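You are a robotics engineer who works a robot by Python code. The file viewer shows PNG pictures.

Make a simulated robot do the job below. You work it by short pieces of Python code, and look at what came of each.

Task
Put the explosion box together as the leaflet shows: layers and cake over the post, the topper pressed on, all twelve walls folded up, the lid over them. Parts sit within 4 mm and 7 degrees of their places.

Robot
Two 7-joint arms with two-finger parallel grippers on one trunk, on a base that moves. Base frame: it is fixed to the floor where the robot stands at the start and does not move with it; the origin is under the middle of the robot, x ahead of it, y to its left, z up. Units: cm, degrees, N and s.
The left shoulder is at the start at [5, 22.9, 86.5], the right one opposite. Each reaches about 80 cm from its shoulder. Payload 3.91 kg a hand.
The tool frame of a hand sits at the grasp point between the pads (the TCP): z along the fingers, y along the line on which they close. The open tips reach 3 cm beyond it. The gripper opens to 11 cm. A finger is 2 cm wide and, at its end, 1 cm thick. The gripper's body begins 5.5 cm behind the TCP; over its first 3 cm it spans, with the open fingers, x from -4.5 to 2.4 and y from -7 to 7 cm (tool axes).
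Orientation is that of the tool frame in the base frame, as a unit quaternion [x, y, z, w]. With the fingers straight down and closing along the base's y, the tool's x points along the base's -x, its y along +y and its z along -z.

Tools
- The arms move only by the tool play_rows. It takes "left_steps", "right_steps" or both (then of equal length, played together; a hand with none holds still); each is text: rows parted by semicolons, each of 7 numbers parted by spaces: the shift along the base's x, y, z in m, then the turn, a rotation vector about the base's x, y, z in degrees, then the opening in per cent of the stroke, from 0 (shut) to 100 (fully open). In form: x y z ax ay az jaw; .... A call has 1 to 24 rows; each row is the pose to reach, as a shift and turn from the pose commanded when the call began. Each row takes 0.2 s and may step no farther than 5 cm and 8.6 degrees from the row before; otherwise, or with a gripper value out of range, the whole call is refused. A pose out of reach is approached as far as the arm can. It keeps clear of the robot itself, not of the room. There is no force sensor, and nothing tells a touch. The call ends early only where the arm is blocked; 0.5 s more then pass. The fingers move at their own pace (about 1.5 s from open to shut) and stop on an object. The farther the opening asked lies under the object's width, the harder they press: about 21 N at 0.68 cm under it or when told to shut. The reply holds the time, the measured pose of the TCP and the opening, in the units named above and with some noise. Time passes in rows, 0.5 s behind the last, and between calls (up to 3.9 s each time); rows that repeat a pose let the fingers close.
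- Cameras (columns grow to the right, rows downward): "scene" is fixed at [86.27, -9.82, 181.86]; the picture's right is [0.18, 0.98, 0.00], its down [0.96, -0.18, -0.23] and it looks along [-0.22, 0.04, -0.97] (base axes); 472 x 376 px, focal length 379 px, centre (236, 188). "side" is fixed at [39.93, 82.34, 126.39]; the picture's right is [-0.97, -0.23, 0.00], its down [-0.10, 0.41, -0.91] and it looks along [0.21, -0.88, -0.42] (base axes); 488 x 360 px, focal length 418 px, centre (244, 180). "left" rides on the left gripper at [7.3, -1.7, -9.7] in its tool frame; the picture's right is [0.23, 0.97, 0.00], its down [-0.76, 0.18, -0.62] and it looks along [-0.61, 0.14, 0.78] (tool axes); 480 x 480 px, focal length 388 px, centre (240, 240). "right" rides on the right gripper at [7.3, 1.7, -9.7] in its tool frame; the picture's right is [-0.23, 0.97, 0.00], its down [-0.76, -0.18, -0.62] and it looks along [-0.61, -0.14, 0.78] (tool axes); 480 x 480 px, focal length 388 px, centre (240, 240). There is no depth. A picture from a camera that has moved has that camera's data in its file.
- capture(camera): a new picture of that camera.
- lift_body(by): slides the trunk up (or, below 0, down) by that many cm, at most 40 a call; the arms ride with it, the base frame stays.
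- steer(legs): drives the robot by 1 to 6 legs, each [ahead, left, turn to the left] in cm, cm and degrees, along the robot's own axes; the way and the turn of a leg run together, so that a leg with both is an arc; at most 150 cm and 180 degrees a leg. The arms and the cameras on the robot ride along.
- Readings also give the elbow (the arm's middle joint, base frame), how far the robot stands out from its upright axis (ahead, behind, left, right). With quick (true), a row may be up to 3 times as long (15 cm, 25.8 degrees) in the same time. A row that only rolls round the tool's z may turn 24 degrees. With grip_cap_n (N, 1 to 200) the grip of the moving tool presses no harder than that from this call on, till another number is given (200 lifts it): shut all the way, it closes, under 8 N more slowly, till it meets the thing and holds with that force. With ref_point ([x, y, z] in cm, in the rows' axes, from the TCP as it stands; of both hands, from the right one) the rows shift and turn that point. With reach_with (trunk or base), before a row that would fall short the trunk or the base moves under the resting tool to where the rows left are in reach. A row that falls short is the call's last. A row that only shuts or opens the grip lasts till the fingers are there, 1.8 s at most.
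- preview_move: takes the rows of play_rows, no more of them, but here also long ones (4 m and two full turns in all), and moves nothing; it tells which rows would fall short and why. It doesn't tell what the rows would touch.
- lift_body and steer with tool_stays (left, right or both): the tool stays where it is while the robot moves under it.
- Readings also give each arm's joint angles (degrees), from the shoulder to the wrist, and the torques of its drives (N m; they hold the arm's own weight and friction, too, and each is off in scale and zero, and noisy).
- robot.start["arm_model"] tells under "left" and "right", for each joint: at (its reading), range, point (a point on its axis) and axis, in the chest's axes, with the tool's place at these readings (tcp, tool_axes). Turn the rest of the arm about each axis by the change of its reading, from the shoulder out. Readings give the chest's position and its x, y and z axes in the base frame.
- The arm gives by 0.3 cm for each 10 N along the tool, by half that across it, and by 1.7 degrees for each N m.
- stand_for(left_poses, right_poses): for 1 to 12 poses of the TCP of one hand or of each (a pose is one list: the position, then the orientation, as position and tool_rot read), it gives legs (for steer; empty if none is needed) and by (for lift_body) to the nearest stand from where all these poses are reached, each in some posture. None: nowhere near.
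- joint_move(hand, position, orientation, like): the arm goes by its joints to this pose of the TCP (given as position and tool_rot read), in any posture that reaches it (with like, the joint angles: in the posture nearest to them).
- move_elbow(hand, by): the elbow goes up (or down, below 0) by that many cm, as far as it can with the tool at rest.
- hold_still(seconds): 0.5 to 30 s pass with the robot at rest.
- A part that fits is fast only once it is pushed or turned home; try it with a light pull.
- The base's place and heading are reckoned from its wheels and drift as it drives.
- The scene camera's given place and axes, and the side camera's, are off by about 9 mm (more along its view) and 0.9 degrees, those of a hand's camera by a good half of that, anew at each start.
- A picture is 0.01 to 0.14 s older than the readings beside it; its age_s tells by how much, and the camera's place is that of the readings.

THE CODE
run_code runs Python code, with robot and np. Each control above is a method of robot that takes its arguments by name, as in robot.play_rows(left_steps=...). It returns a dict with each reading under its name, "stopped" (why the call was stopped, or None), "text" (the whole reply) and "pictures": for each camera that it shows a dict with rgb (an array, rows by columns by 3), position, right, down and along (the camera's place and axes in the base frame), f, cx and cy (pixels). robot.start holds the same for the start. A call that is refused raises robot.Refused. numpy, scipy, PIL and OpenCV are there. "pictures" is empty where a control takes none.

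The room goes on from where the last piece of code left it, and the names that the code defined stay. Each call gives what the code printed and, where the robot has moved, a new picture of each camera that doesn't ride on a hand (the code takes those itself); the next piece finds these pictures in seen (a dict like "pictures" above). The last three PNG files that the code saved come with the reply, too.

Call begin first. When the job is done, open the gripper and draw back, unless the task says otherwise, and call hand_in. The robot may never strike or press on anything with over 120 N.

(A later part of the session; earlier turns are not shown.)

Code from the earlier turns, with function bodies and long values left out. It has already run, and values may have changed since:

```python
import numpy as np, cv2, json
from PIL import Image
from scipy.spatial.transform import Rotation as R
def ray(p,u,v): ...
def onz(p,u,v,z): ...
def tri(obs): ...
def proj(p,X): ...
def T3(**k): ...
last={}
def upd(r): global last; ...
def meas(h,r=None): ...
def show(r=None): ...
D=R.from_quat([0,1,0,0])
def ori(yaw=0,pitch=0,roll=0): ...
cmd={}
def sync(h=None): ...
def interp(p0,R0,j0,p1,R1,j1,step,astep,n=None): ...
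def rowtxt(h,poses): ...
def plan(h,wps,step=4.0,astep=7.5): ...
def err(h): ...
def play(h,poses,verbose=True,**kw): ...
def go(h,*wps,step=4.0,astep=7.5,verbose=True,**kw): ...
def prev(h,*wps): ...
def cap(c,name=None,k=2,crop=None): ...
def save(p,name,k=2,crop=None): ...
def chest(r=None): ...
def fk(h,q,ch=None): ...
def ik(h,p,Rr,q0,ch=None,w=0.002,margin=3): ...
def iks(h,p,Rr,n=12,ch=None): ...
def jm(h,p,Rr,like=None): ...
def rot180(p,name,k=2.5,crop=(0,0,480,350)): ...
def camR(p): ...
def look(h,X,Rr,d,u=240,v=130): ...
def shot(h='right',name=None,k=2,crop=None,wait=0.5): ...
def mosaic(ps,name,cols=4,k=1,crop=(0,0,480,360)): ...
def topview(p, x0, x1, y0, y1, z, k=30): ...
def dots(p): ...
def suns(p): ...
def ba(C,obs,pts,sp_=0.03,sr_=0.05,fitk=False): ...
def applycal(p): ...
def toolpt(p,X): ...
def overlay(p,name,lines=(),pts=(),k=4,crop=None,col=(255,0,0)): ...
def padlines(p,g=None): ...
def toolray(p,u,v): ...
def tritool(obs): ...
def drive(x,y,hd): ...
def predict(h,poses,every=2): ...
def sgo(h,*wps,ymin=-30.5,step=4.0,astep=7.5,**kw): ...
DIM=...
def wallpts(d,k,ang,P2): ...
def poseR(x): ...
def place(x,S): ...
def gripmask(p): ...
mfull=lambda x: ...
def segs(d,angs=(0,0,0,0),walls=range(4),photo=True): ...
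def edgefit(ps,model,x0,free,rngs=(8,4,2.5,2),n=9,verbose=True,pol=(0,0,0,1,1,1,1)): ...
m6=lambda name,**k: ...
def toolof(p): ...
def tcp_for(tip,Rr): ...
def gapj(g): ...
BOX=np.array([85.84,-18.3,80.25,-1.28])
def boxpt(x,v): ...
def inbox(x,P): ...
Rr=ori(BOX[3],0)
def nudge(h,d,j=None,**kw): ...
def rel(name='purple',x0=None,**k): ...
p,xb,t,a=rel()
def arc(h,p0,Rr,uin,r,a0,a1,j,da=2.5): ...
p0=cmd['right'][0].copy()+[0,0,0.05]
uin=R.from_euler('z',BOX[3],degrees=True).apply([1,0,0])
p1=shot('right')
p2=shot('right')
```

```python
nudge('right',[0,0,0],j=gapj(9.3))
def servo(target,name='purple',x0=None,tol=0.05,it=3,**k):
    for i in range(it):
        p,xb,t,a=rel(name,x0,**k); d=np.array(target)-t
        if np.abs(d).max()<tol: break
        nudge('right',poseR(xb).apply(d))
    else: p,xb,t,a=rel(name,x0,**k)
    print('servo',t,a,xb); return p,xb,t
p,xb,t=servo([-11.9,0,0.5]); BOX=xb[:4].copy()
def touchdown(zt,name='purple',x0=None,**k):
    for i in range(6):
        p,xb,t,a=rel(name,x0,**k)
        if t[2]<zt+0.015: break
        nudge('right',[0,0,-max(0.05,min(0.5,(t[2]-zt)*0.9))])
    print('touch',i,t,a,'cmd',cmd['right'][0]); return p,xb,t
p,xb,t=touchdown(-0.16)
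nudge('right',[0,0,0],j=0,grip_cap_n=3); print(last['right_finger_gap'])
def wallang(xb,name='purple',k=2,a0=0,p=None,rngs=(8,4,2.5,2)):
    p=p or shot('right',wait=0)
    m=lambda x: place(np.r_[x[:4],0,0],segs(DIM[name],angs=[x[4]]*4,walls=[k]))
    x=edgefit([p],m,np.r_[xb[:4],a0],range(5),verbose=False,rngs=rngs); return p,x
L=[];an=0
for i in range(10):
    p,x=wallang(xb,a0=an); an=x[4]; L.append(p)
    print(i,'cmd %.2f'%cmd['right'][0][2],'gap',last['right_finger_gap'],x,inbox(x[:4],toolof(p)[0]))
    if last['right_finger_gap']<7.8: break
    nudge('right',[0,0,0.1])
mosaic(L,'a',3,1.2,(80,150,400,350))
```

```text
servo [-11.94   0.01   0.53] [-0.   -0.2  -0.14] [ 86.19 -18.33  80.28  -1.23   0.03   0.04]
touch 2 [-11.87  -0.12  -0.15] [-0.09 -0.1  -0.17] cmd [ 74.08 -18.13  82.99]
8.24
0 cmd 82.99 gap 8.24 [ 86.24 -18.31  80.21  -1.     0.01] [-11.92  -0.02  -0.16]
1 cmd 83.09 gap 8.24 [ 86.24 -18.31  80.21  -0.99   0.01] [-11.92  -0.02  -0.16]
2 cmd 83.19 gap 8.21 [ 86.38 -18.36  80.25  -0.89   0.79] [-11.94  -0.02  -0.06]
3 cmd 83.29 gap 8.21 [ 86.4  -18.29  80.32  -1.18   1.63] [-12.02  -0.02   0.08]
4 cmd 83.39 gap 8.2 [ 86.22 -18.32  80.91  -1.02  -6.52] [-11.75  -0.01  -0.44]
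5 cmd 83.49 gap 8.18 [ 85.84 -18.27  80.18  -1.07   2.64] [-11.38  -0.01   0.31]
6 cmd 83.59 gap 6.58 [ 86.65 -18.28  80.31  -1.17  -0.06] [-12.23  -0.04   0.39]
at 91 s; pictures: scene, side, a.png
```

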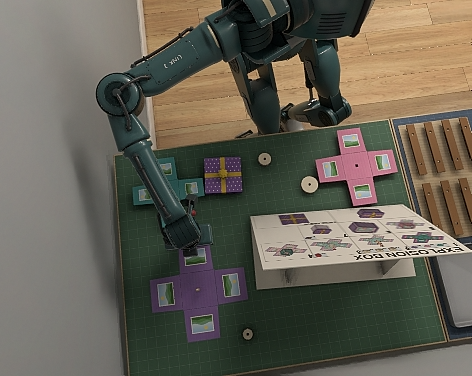

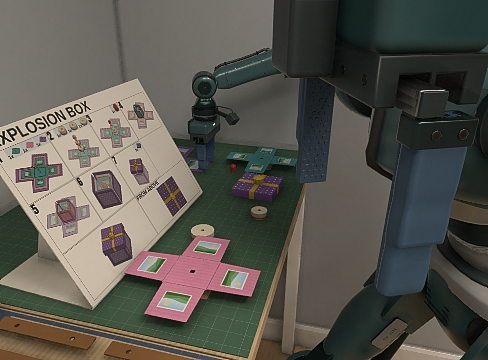

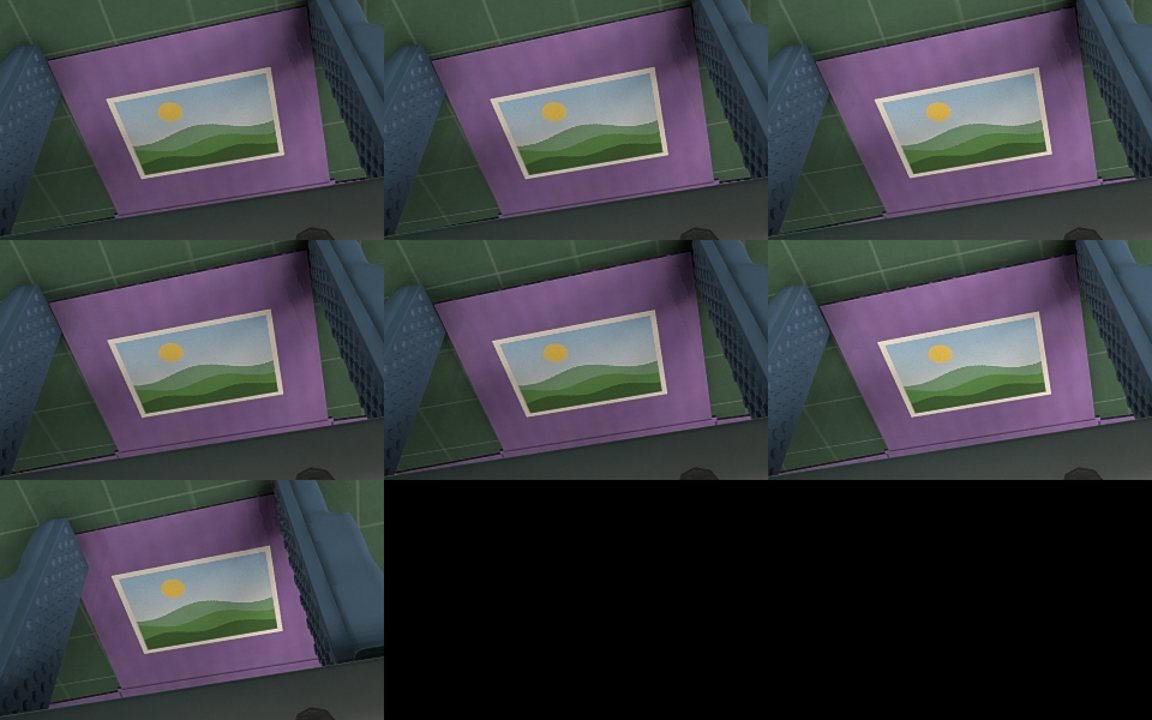

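```python
nudge('right',[0,0,0.2],j=gapj(9.3))
BOX=np.array([86.65,-18.28,80.3,-1.17])
p,xb,t=servo([-11.0,0,0.4]); BOX=xb[:4].copy()
p,xb,t=touchdown(-0.16)
nudge('right',[0,0,0],j=0,grip_cap_n=4); print(last['right_finger_gap'])
def rotarc(p0,R0,H,ax,a0,a1,j,da=2.5):
    n=max(1,int(np.ceil(abs(a1-a0)/da))); out=[]
    for t in np.radians(np.linspace(a0,a1,n+1)[1:]):
        Q=R.from_rotvec(np.array(ax)*t); out.append((H+Q.apply(p0-H),Q*R0,j))
    return out
p,xb,t,a=rel(); print(t,a)
p0,R0=cmd['right']; p0=p0+[0,0,0.1]; tip0=p0+R0.apply([0,0,3]); Rb=R.from_euler('z',xb[3],degrees=True)
H=tip0+Rb.apply(np.array([-4.5,0,0])-t); ax=Rb.apply([0,1,0])
L=[]
for a0,a1 in((0,4),(4,10),(10,20)):
    play('right',rotarc(p0,R0,H,ax,a0,a1,0)); L.append(shot('right',wait=0))
    if last['right_finger_gap']<7.8: break
mosaic(L,'a',2,1.5)
```

```text
servo [-11.03   0.01   0.42] [-0.11 -0.24 -0.19] [ 86.62 -18.33  80.31  -1.15   0.11   0.21]
touch 3 [-11.01   0.01  -0.16] [-0.13 -0.21 -0.18] cmd [ 75.36 -18.16  82.93]
8.28
[-11.06  -0.02  -0.16] [-0.21 -0.22 -0.2 ]
right at [ 75.71 -18.03  83.48] err [ 0.14  0.14 -0.  ] [ 0.07 -0.22 -0.1 ] gap 6.89 q [104.0, 90.3, -123.6, 83.1, 93.6, -74.2, 18.7]
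at 100 s; pictures: scene, side, a.png
```

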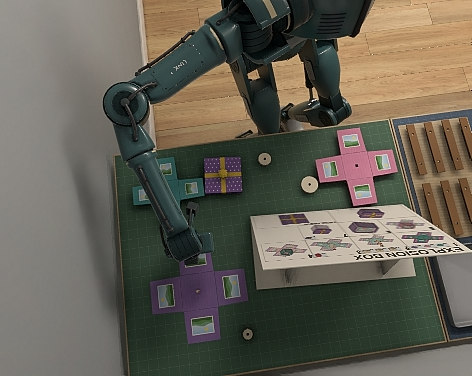

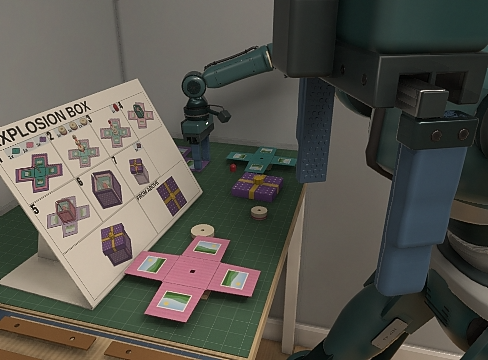

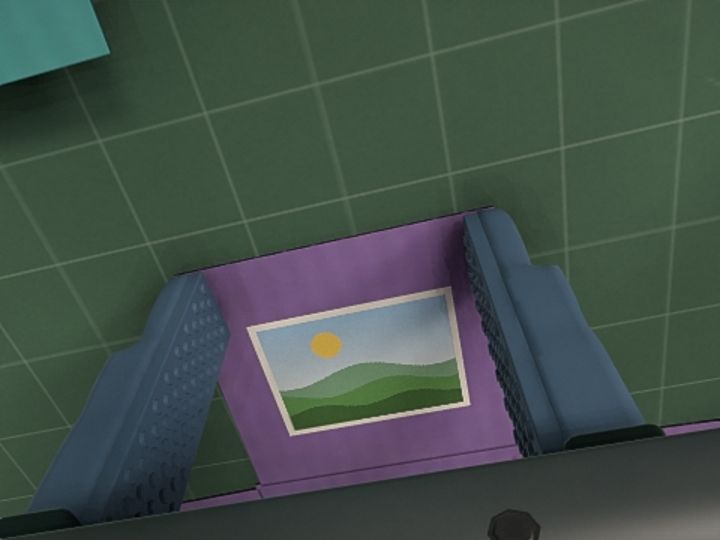

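```python
import time
def pinchtest(xg,F,da,a1,r=None,pitch=0,zt=-0.16,press=0.0):
    global BOX
    Rr=ori(BOX[3],pitch)
    go('right',(tcp_for(boxpt(BOX,[xg,0,0.7]),Rr),Rr,gapj(9.3)),verbose=False,grip_cap_n=10)
    p,xb,t=servo([xg,0,0.4]); BOX=xb[:4].copy()
    p,xb,t=touchdown(zt)
    nudge('right',[0,0,-press],j=0,grip_cap_n=F); upd(robot.hold_still(seconds=0.7)); print('gap',last['right_finger_gap'])
    p0=cmd['right'][0]+[0,0,0.1]; r=r or (-xg-1-4.5)
    uin=R.from_euler('z',BOX[3],degrees=True).apply([1,0,0]); L=[]; a0=0
    for a in a1:
        play('right',arc('right',p0,Rr,uin,r,a0,a,0,da),verbose=False); a0=a; print(a,'gap',last['right_finger_gap']); L.append(shot('right',wait=0))
        if last['right_finger_gap']<7.8: break
    return L
L=pinchtest(-11.5,1,2.5,(5,10,20))
mosaic(L,'a',2,1.5)
```

```text
servo [-11.47  -0.01   0.44] [-0.34 -0.08 -0.33] [ 86.99 -18.34  80.14  -1.08   0.06   0.14]
touch 4 [-11.5   -0.02  -0.15] [-0.18 -0.07 -0.31] cmd [ 75.19 -18.13  82.89]
gap 8.22
5 gap 7.16
at 109 s; pictures: scene, side, a.png
```

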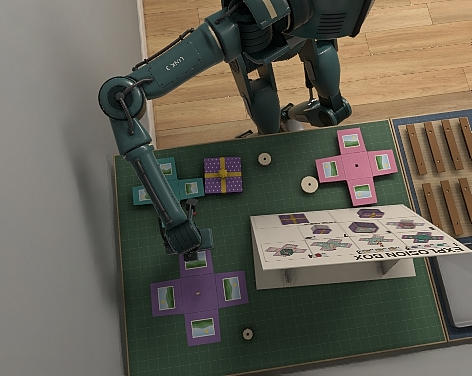

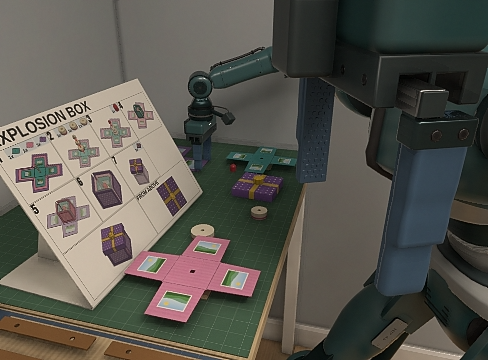

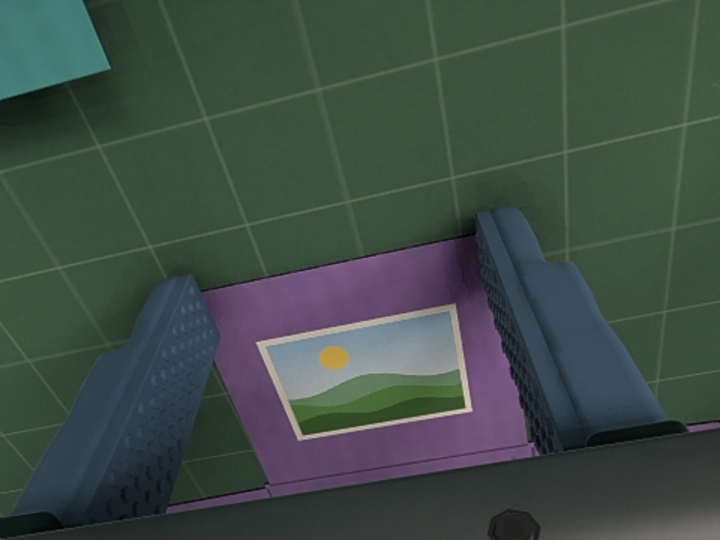

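```python
go('right',(cmd['right'][0]+[0,0,14],None,100),grip_cap_n=200)
sgo('right',([68,-2,100],ori(10,0)),([57,22,100],ori(20,0)))
p1=shot('right','a',2.5,(0,0,480,360))
sgo('right',([58,28,96],ori(-10,0)))
p2=shot('right','b',2.5,(0,0,480,360))
```

```text
right at [ 75.38 -18.21  97.71] err [ 0.16 -0.08  0.19] [ 0.23 -0.   -0.23] gap 10.99 q [110.9, 96.1, -101.3, 90.0, 88.0, -99.4, 20.4]
right at [57.15 22.08 99.9 ] err [ 0.15  0.08 -0.1 ] [-0.09 -0.13  0.15] gap 10.99 q [113.0, 45.8, -102.6, 127.8, 105.0, -83.8, 84.4]
   elbow [62.77, -7.22, 121.59] pred [ 63.13  -7.42 119.88]
right at [58.19 28.16 96.06] err [0.19 0.16 0.06] [-0.24 -0.09 -0.33] gap 10.99 q [108.7, 33.6, -107.0, 118.2, 100.9, -77.4, 116.6]
   elbow [63.97, -0.52, 120.98] pred [ 64.46  -0.73 121.05]
at 118 s; pictures: scene, side, a.png, b.png
```

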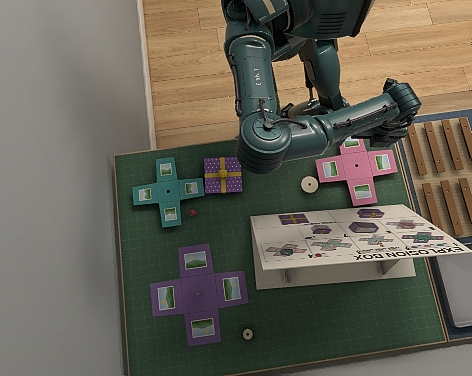

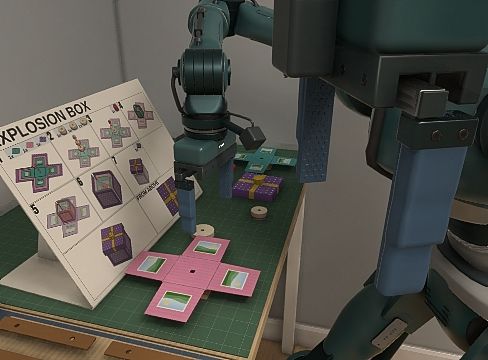

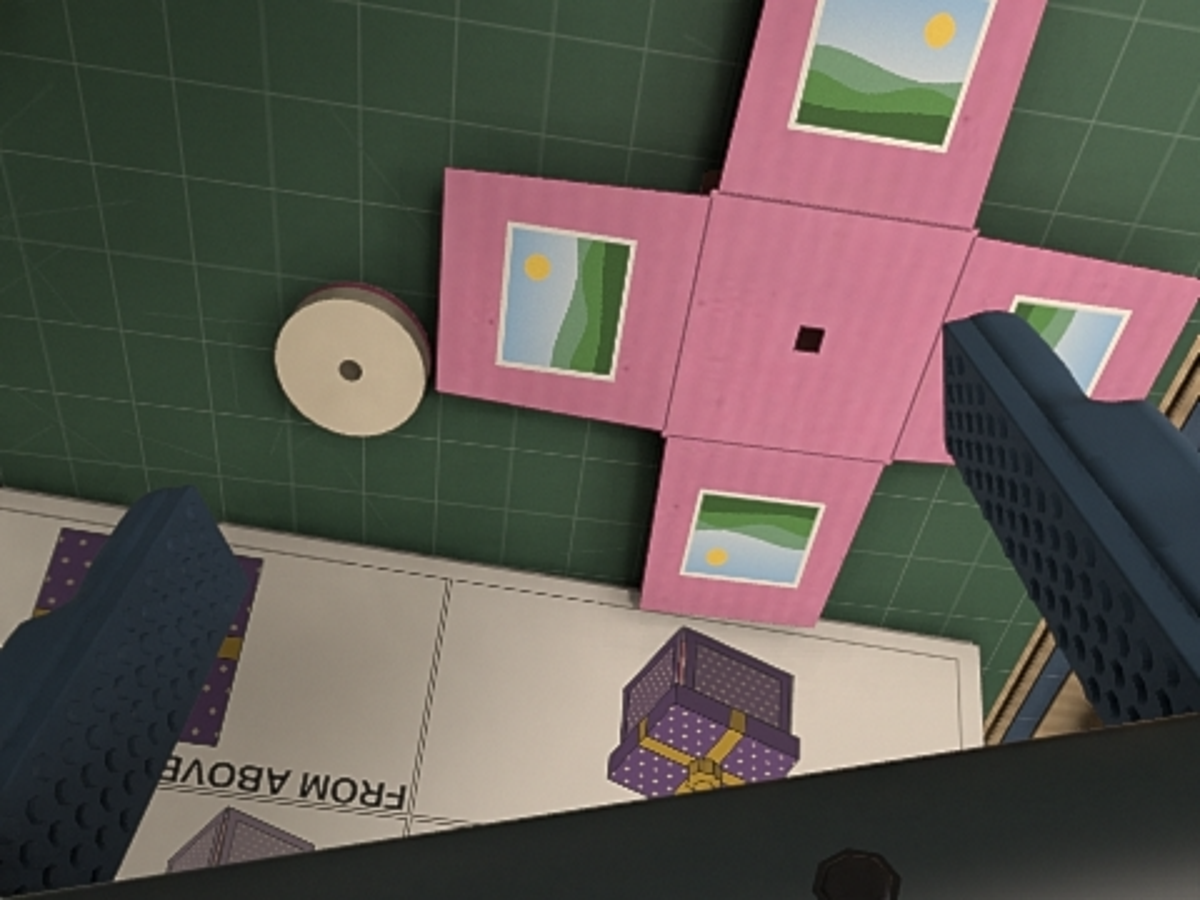

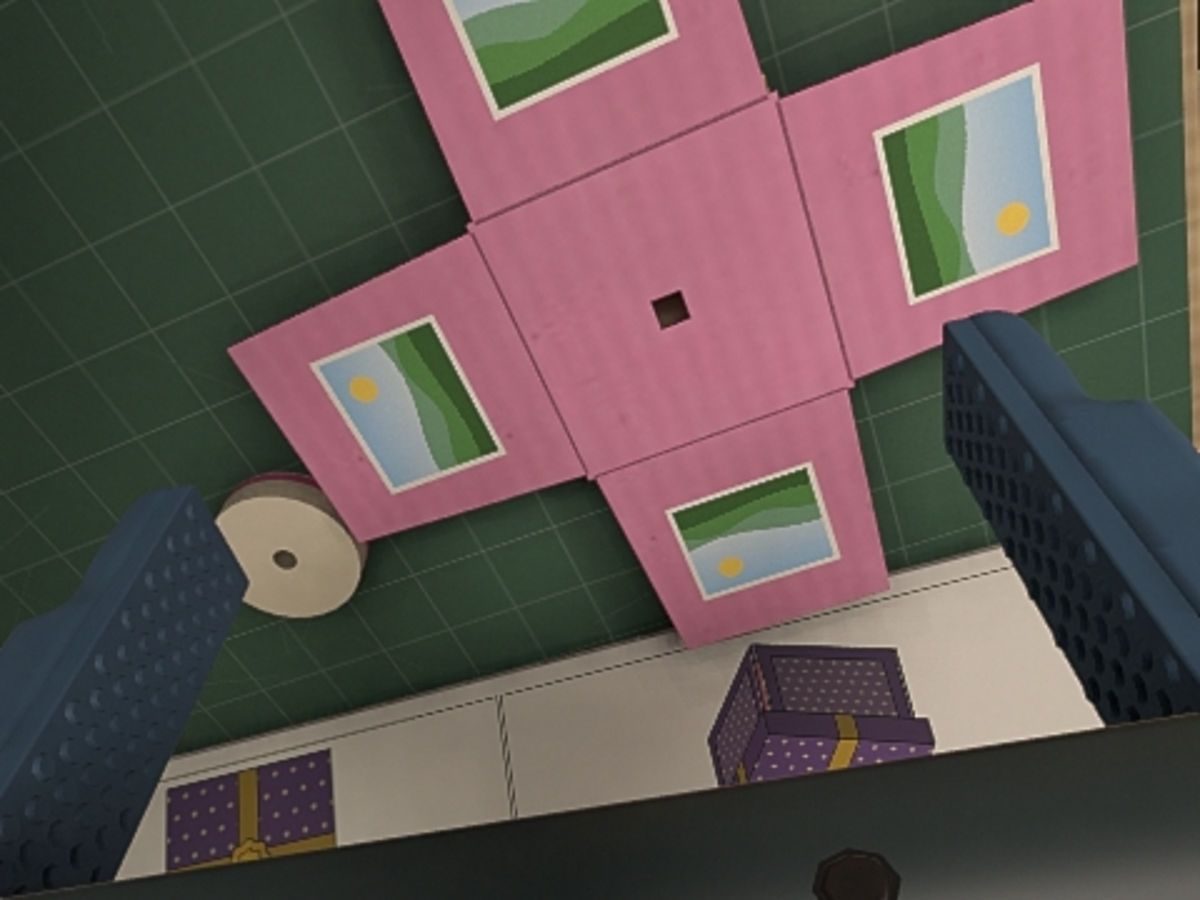

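```python
c,e=tri([(p1,809/2.5,339/2.5),(p2,671/2.5,309/2.5)]); print(c,e)
for uv in [(230,350),(362,541),(471,226),(588,478),(774,93),(853,384),(312,364),(432,316),(502,453),(394,492)]: print(onz(p2,uv[0]/2.5,uv[1]/2.5,82.2)-c)
print('big tier',tri([(p1,350/2.5,370/2.5),(p2,284/2.5,559/2.5)]))
Image.fromarray(topview(p1,50,76,10,40,82.2,35)).save('a.png')
```

```text
[60.91 29.54 82.01] [0.08, 0.08]
[ -3.55 -10.76   0.19]
[  2.9  -10.8    0.19]
[-3.9  -3.64  0.19]
[ 3.53 -3.83  0.19]
[-3.85  3.78  0.19]
[3.62 3.72 0.19]
[-2.41 -9.04  0.19]
[-2.33 -5.56  0.19]
[ 1.86 -5.69  0.19]
[ 1.8  -9.07  0.19]
big tier (array([63.99, 15.65, 81.3 ]), [0.07, 0.07])
at 118 s; pictures: a.png
```

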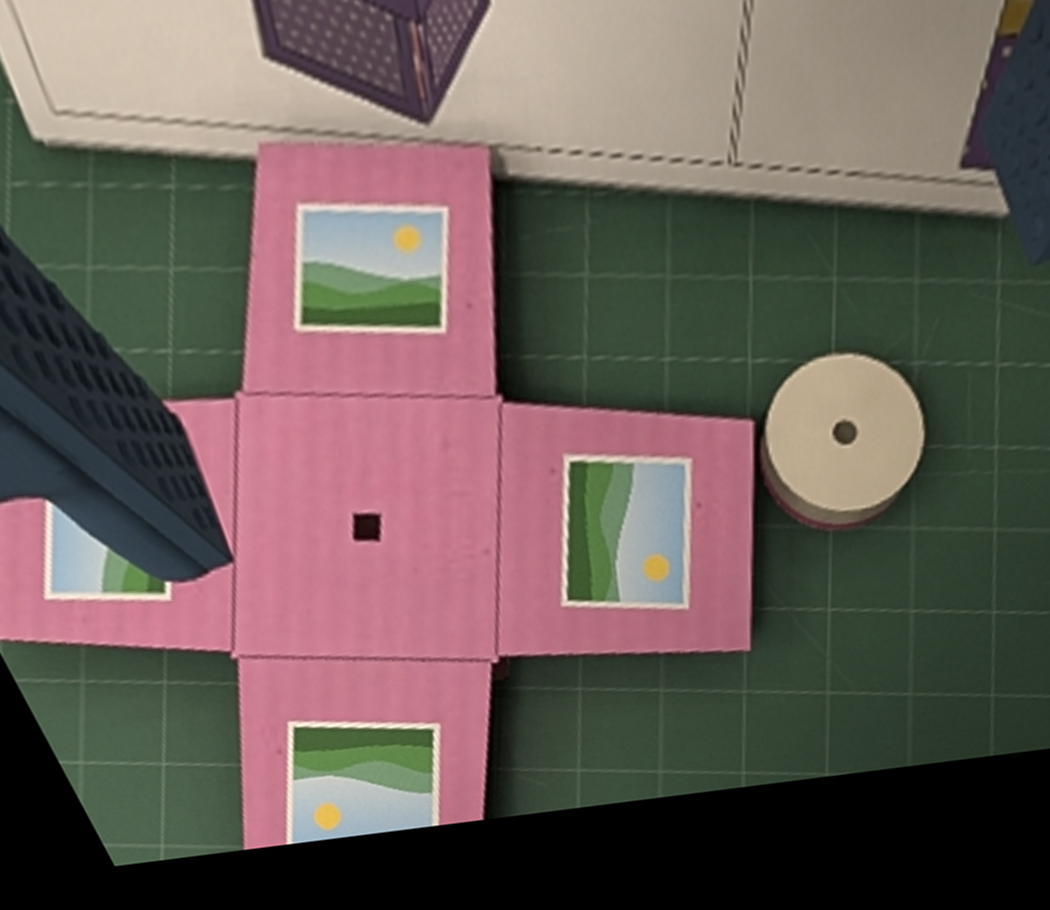

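```python
ds=[edgefit([q],mfull,np.r_[60.9,29.54,82.15,-1.2,3.75,7.2,3.6,3.27,5.6,9.15,2.15],[0,1,3,5,6,7,8,9,10]) for q in (p1,p2)]
DIM['pink']=np.mean(ds,0)[4:]; PK=np.mean(ds,0)[:4]
Rr=ori(PK[3],0)
sgo('right',(tcp_for(boxpt(PK,[-10.4,0,4]),Rr),Rr,gapj(8.0)))
p,xb,t=servo([-10.4,0,2],'pink',np.r_[PK,0,0]); PK=xb[:4].copy()
nudge('right',[0,0,-3.0])
p,xb,t,a=rel('pink',xb); print(t,a,xb)
save(p,'a',2.5,(0,0,480,360))
```

```text
fit [60.94 29.52 82.15 -0.92  3.75  7.28  3.62  3.32  5.58  9.24  2.17] n 183 med 0.07 in 0.96
fit [60.78 29.55 82.15 -0.75  3.75  7.18  3.6   3.3   5.56  9.18  2.16] n 215 med 0.1 in 0.99
right at [50.61 29.56 89.21] err [ 0.15 -0.12  0.06] [-0.23 -0.23 -0.31] gap 7.98 q [100.9, 23.3, -110.6, 124.7, 89.1, -71.2, 126.0]
   elbow [65.43, 5.19, 118.07] pred [ 65.16   5.39 118.03]
servo [-10.44   0.04   1.98] [-1.26  0.75 -0.36] [60.9  29.58 82.38 -0.72 -0.91  1.09]
[-10.52   0.01  -0.9 ] [-0.57  1.12 -0.39] [60.83 29.52 82.37 -0.72 -1.29  0.43]
at 120 s; pictures: scene, side, a.png
```

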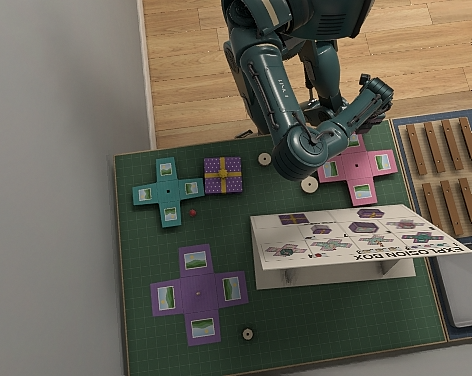

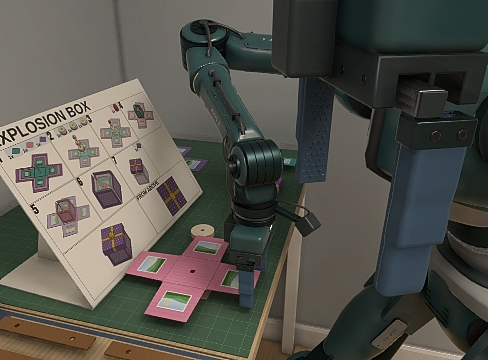

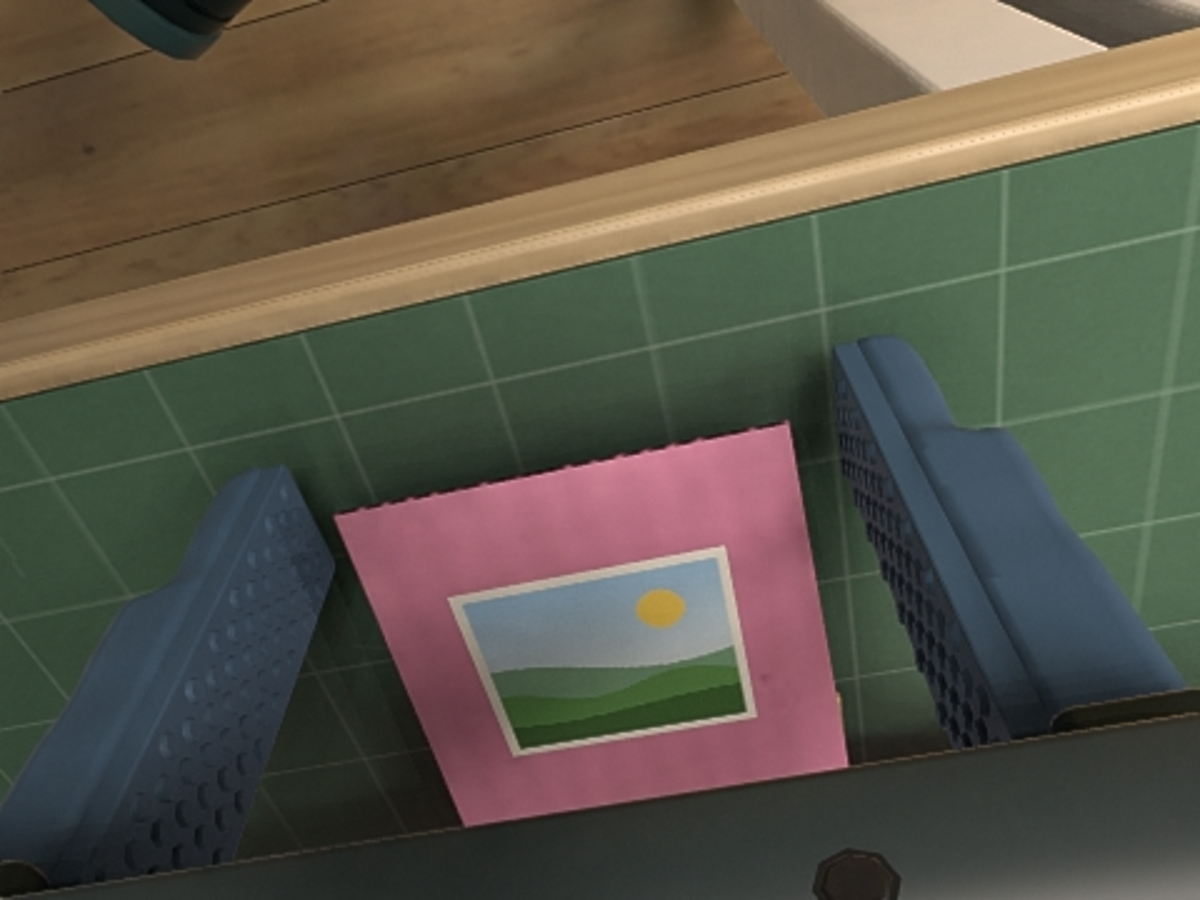

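```python
nudge('right',[0,0,0],j=0,grip_cap_n=3); upd(robot.hold_still(seconds=0.5)); print(last['right_finger_gap'])
p0=cmd['right'][0].copy(); uin=R.from_euler('z',PK[3],degrees=True).apply([1,0,0]); L=[shot('right',wait=0)];S=[cap('side')];a0=0
for a in (5,12,24):
    play('right',arc('right',p0,Rr,uin,5.9,a0,a,0),verbose=False); a0=a; print(a,last['right_finger_gap']); L.append(shot('right',wait=0)); S.append(cap('side'))
mosaic(L,'a',2,1.4); mosaic(S,'b',2,4,(115,220,285,330))
```

```text
6.65
5 6.65
12 6.65
24 6.65
at 125 s; pictures: scene, side, a.png, b.png
```

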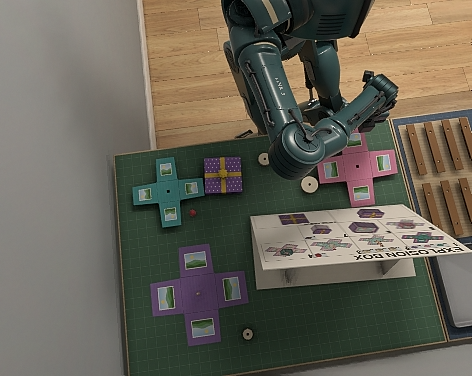

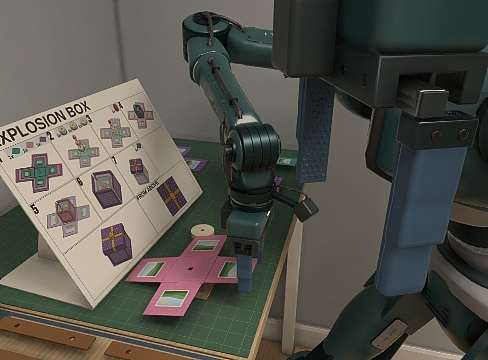

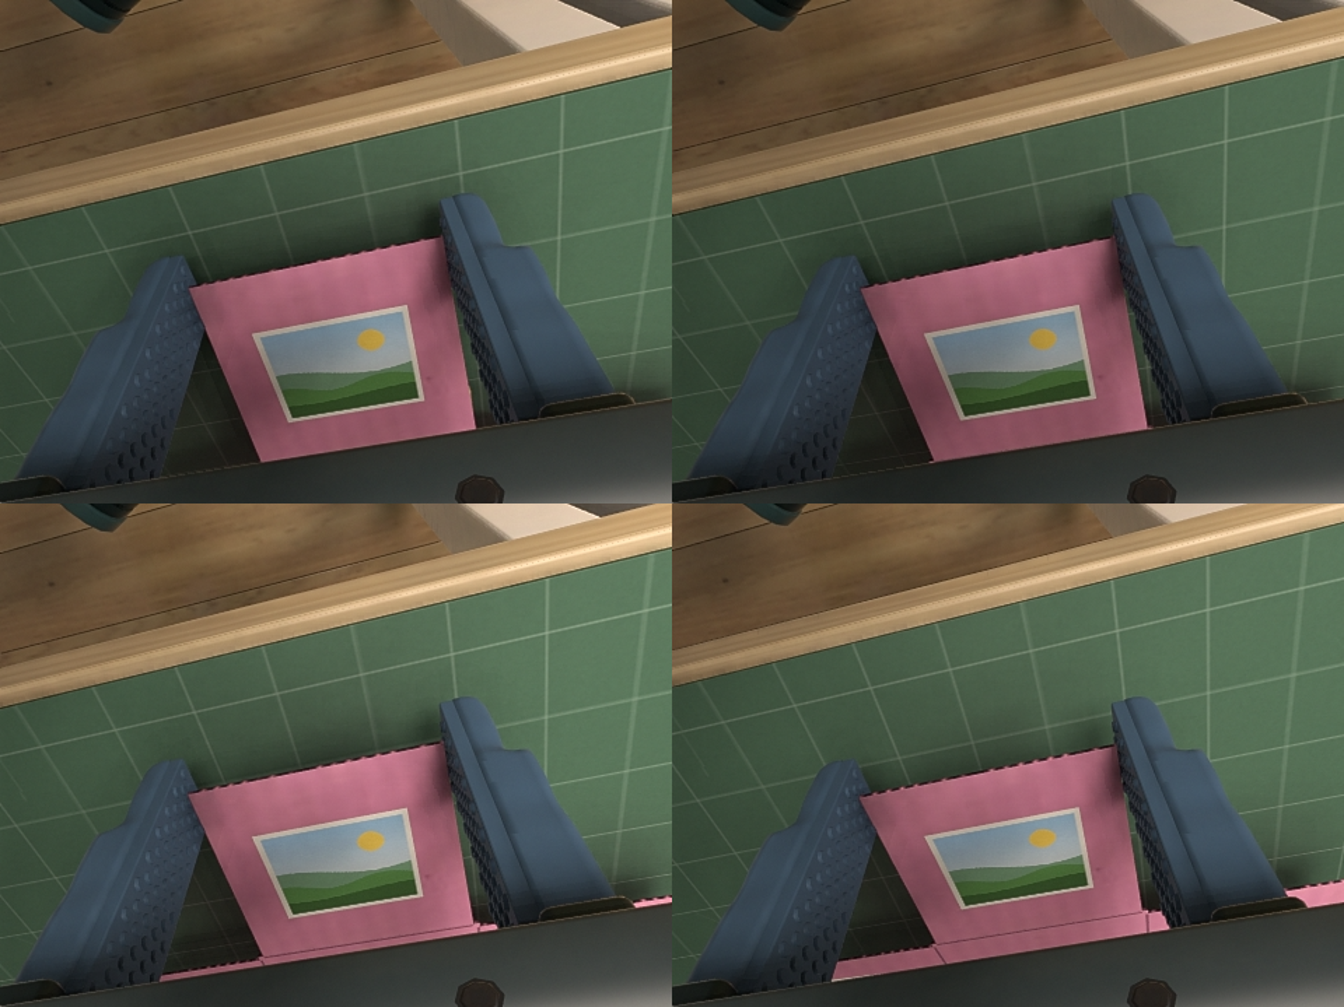

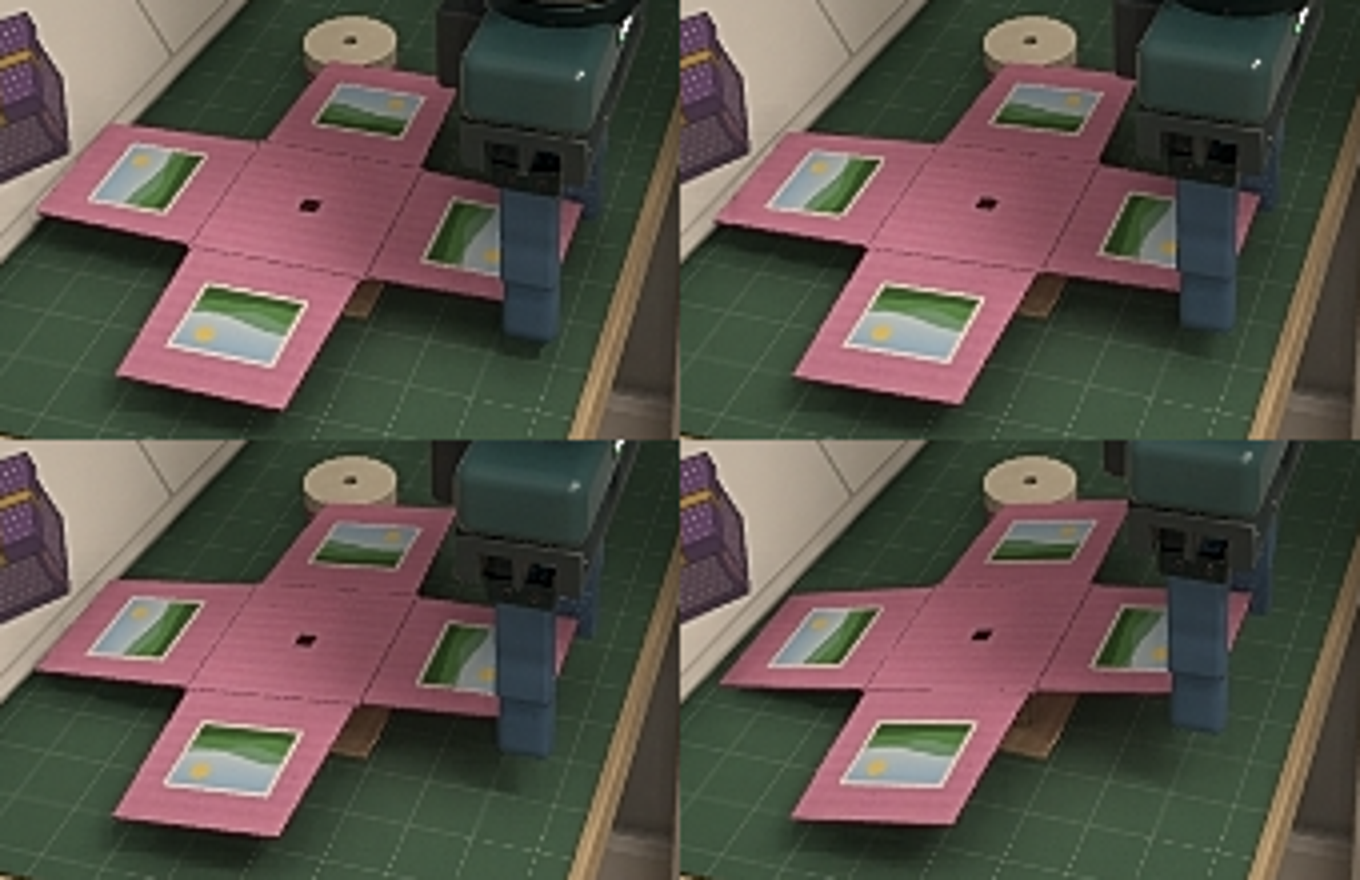

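```python
play('right',arc('right',p0,Rr,uin,5.9,24,0,0),verbose=False)
nudge('right',[0,0,0],j=gapj(8.3),grip_cap_n=200)
nudge('right',[0,0,4]); nudge('right',[3,0,2])
p=shot('right','a',2.5,(0,0,480,360))
mang=lambda name:(lambda x: place(x[:6],segs(DIM[name],angs=x[6:10])))
x=edgefit([p],mang('pink'),np.r_[PK[:2],82.15,PK[3],0,0,0,0,0,0],[0,1,2,3,7,8,9]);
```

```text
fit [60.89 29.57 82.25 -1.05  0.    0.    0.   -1.52 -2.17 -1.55] n 114 med 0.11 in 1.0
at 130 s; pictures: scene, side, a.png
```

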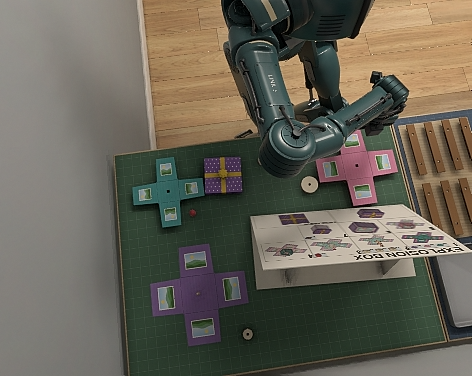

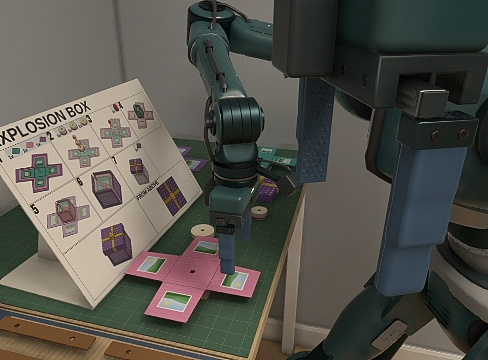

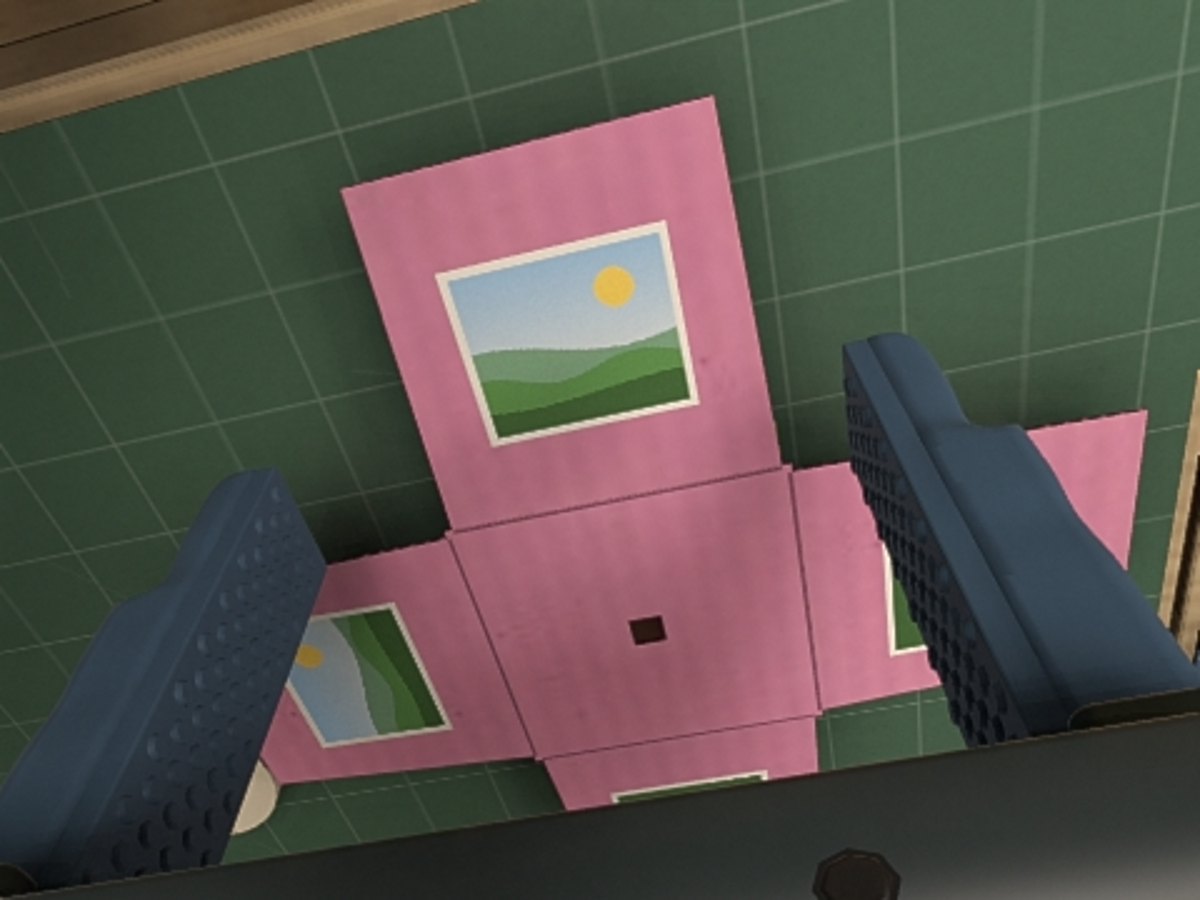

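```python
PK=x[:4].copy(); AN=dict(angs=[-1.7]*4)
p,xb,t=servo([-5.3,0,1.0],'pink',np.r_[PK,0,0],**AN)
nudge('right',[0,0,-1.0]); p,xb,t=servo([-5.3,0,-0.6],'pink',xb,**AN)
nudge('right',[0,0,0],j=0,grip_cap_n=15); upd(robot.hold_still(seconds=0.5)); print(last['right_finger_gap'])
p,xb,t,a=rel('pink',xb,**AN); print(t,a,xb); L=[p]; S=[cap('side')]
nudge('right',[0,0,0.7]); p,xb,t,a=rel('pink',xb+[0,0,.5,0,0,0],**AN); print(t,a,xb,last['right_finger_gap'])
nudge('right',[0,0,0.8]); p,xb,t,a=rel('pink',xb+[0,0,.7,0,0,0],**AN); print(t,a,xb,last['right_finger_gap'])
upd(robot.hold_still(seconds=5)); p,xb,t,a=rel('pink',xb,**AN); print(t,a,xb,last['right_finger_gap']); L.append(p); S.append(cap('side'))
mosaic(L,'a',2,1.4); mosaic(S,'b',2,4,(115,220,285,330))
```

```text
servo [-5.32  0.08  1.04] [-0.32  0.18 -0.16] [60.91 29.59 82.21 -0.99 -0.24  0.21]
servo [-5.29  0.02 -0.67] [-0.72  0.4  -0.19] [60.97 29.56 82.31 -1.   -0.51  0.57]
7.02
[-5.3  -0.04 -0.66] [-0.36  0.41  0.04] [60.99 29.62 82.3  -1.23 -0.51  0.21]
[-5.27 -0.06 -0.62] [-1.25 -1.41 -0.27] [60.8  29.73 82.71 -0.77  1.27  1.1 ] 7.02
[-5.28 -0.08 -0.65] [-1.44 -1.11 -0.62] [60.81 29.67 83.67 -0.44  1.08  1.33] 7.02
[-5.26 -0.09 -0.69] [-3.33 -1.38 -0.52] [60.8  29.65 83.65 -0.56  1.33  3.2 ] 7.02
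at 142 s; pictures: scene, side, a.png, b.png
```

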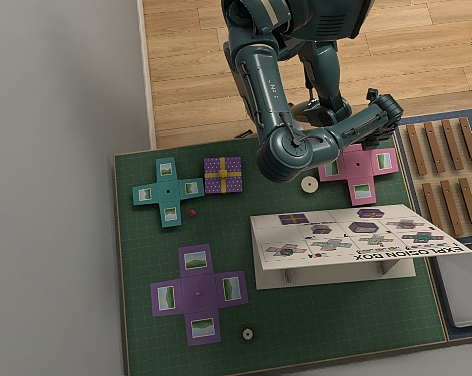

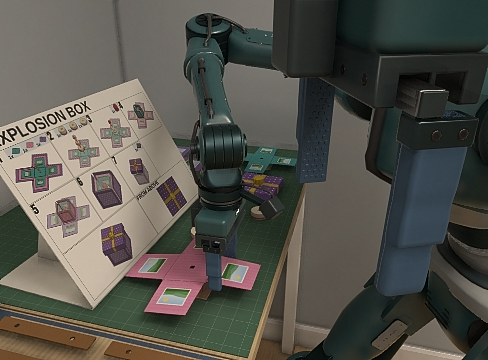

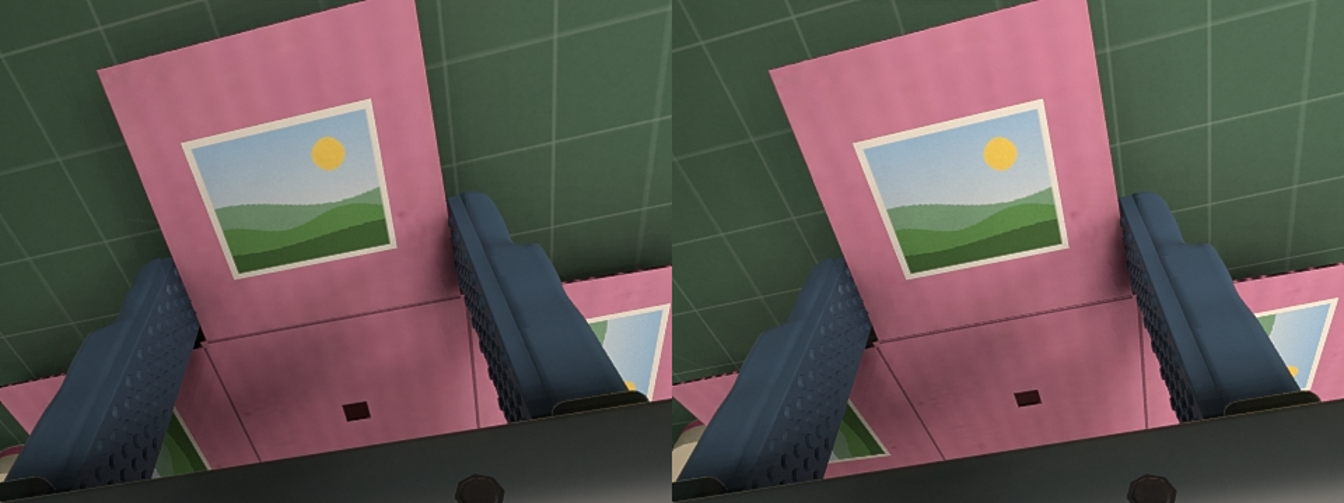

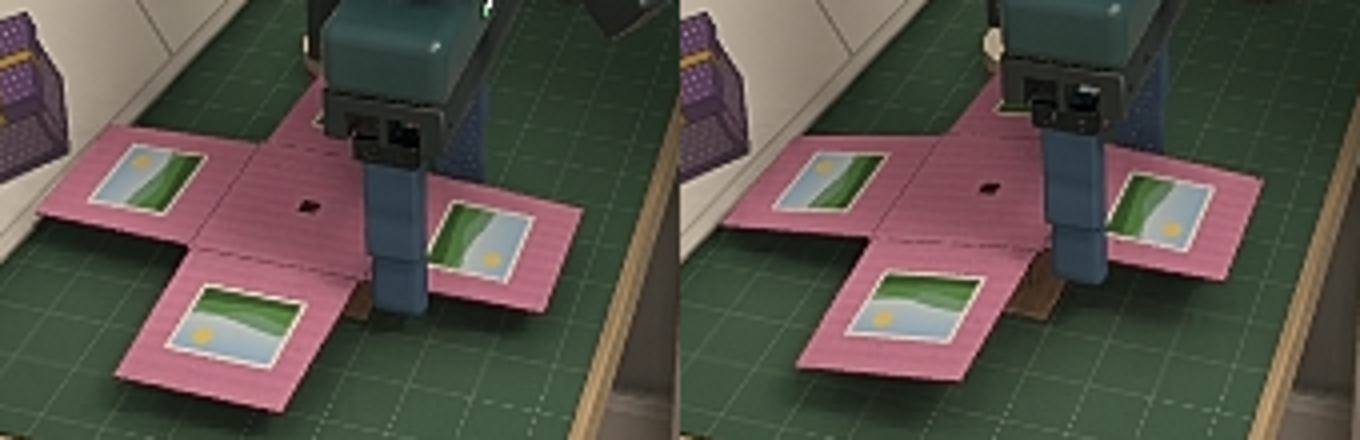

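```python
x=edgefit([L[-1]],mang('pink'),np.r_[60.8,29.65,83.2,-0.6,6,0,-2,-2,-8,-2],[0,1,2,3,4,5,7,8,9]);
nudge('right',[0,0,-1.5]); p,xb,t,a=rel('pink',np.r_[PK,0,0],**AN); print(t,a,xb)
p0,R0=cmd['right']; tip0=p0+R0.apply([0,0,3]); Rb=R.from_euler('z',xb[3],degrees=True)
H=tip0+Rb.apply(np.array([-3.75,0,0])-t); ax=Rb.apply([0,1,0])
pr=predict('right',rotarc(p0,R0,H,ax,0,20,0)); print(pr[-1][0],pr[-1][1])
play('right',rotarc(p0,R0,H,ax,0,20,0)); L=[shot('right',wait=0)]; S=[cap('side')]
nudge('right',[0,0,0],j=gapj(8.0)); L.append(shot('right',wait=0)); S.append(cap('side'))
upd(robot.hold_still(seconds=5)); L.append(shot('right',wait=0)); S.append(cap('side'))
for p in L: x=edgefit([p],mang('pink'),np.r_[PK,0,0,-2,-2,18,-2],[0,1,2,3,4,5,7,8,9]);
mosaic(L,'a',2,1.4); mosaic(S,'b',2,4,(115,220,285,330))
```

```text
fit [ 60.79  29.57  83.22  -1.21   8.37   0.69  -2.    -2.5  -10.46  -1.09] n 77 med 0.08 in 1.0
[-5.3  -0.04 -0.65] [-0.35  0.1   0.05] [60.92 29.7  82.24 -1.18 -0.23  0.2 ]
[  90.62   31.25 -109.15  105.21  106.5   -69.11   93.45] 0.0002195852346988254
right at [56.39 29.71 84.71] err [ 0.07  0.12 -0.14] [-0.07  0.04 -0.2 ] gap 7.02 q [90.6, 31.2, -109.2, 104.8, 106.5, -69.2, 93.3]
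fit [61.   29.5  82.07 -1.51  0.16  0.8  -2.   -3.99 17.61  0.13] n 66 med 0.08 in 1.0
fit [60.99 29.48 82.19 -1.59 -0.11  0.51 -2.   -2.   15.1  -2.  ] n 68 med 0.11 in 1.0
fit [61.   29.48 82.19 -1.58 -0.26  0.47 -2.   -2.   15.25 -2.13] n 68 med 0.12 in 1.0
at 151 s; pictures: scene, side, a.png, b.png
```

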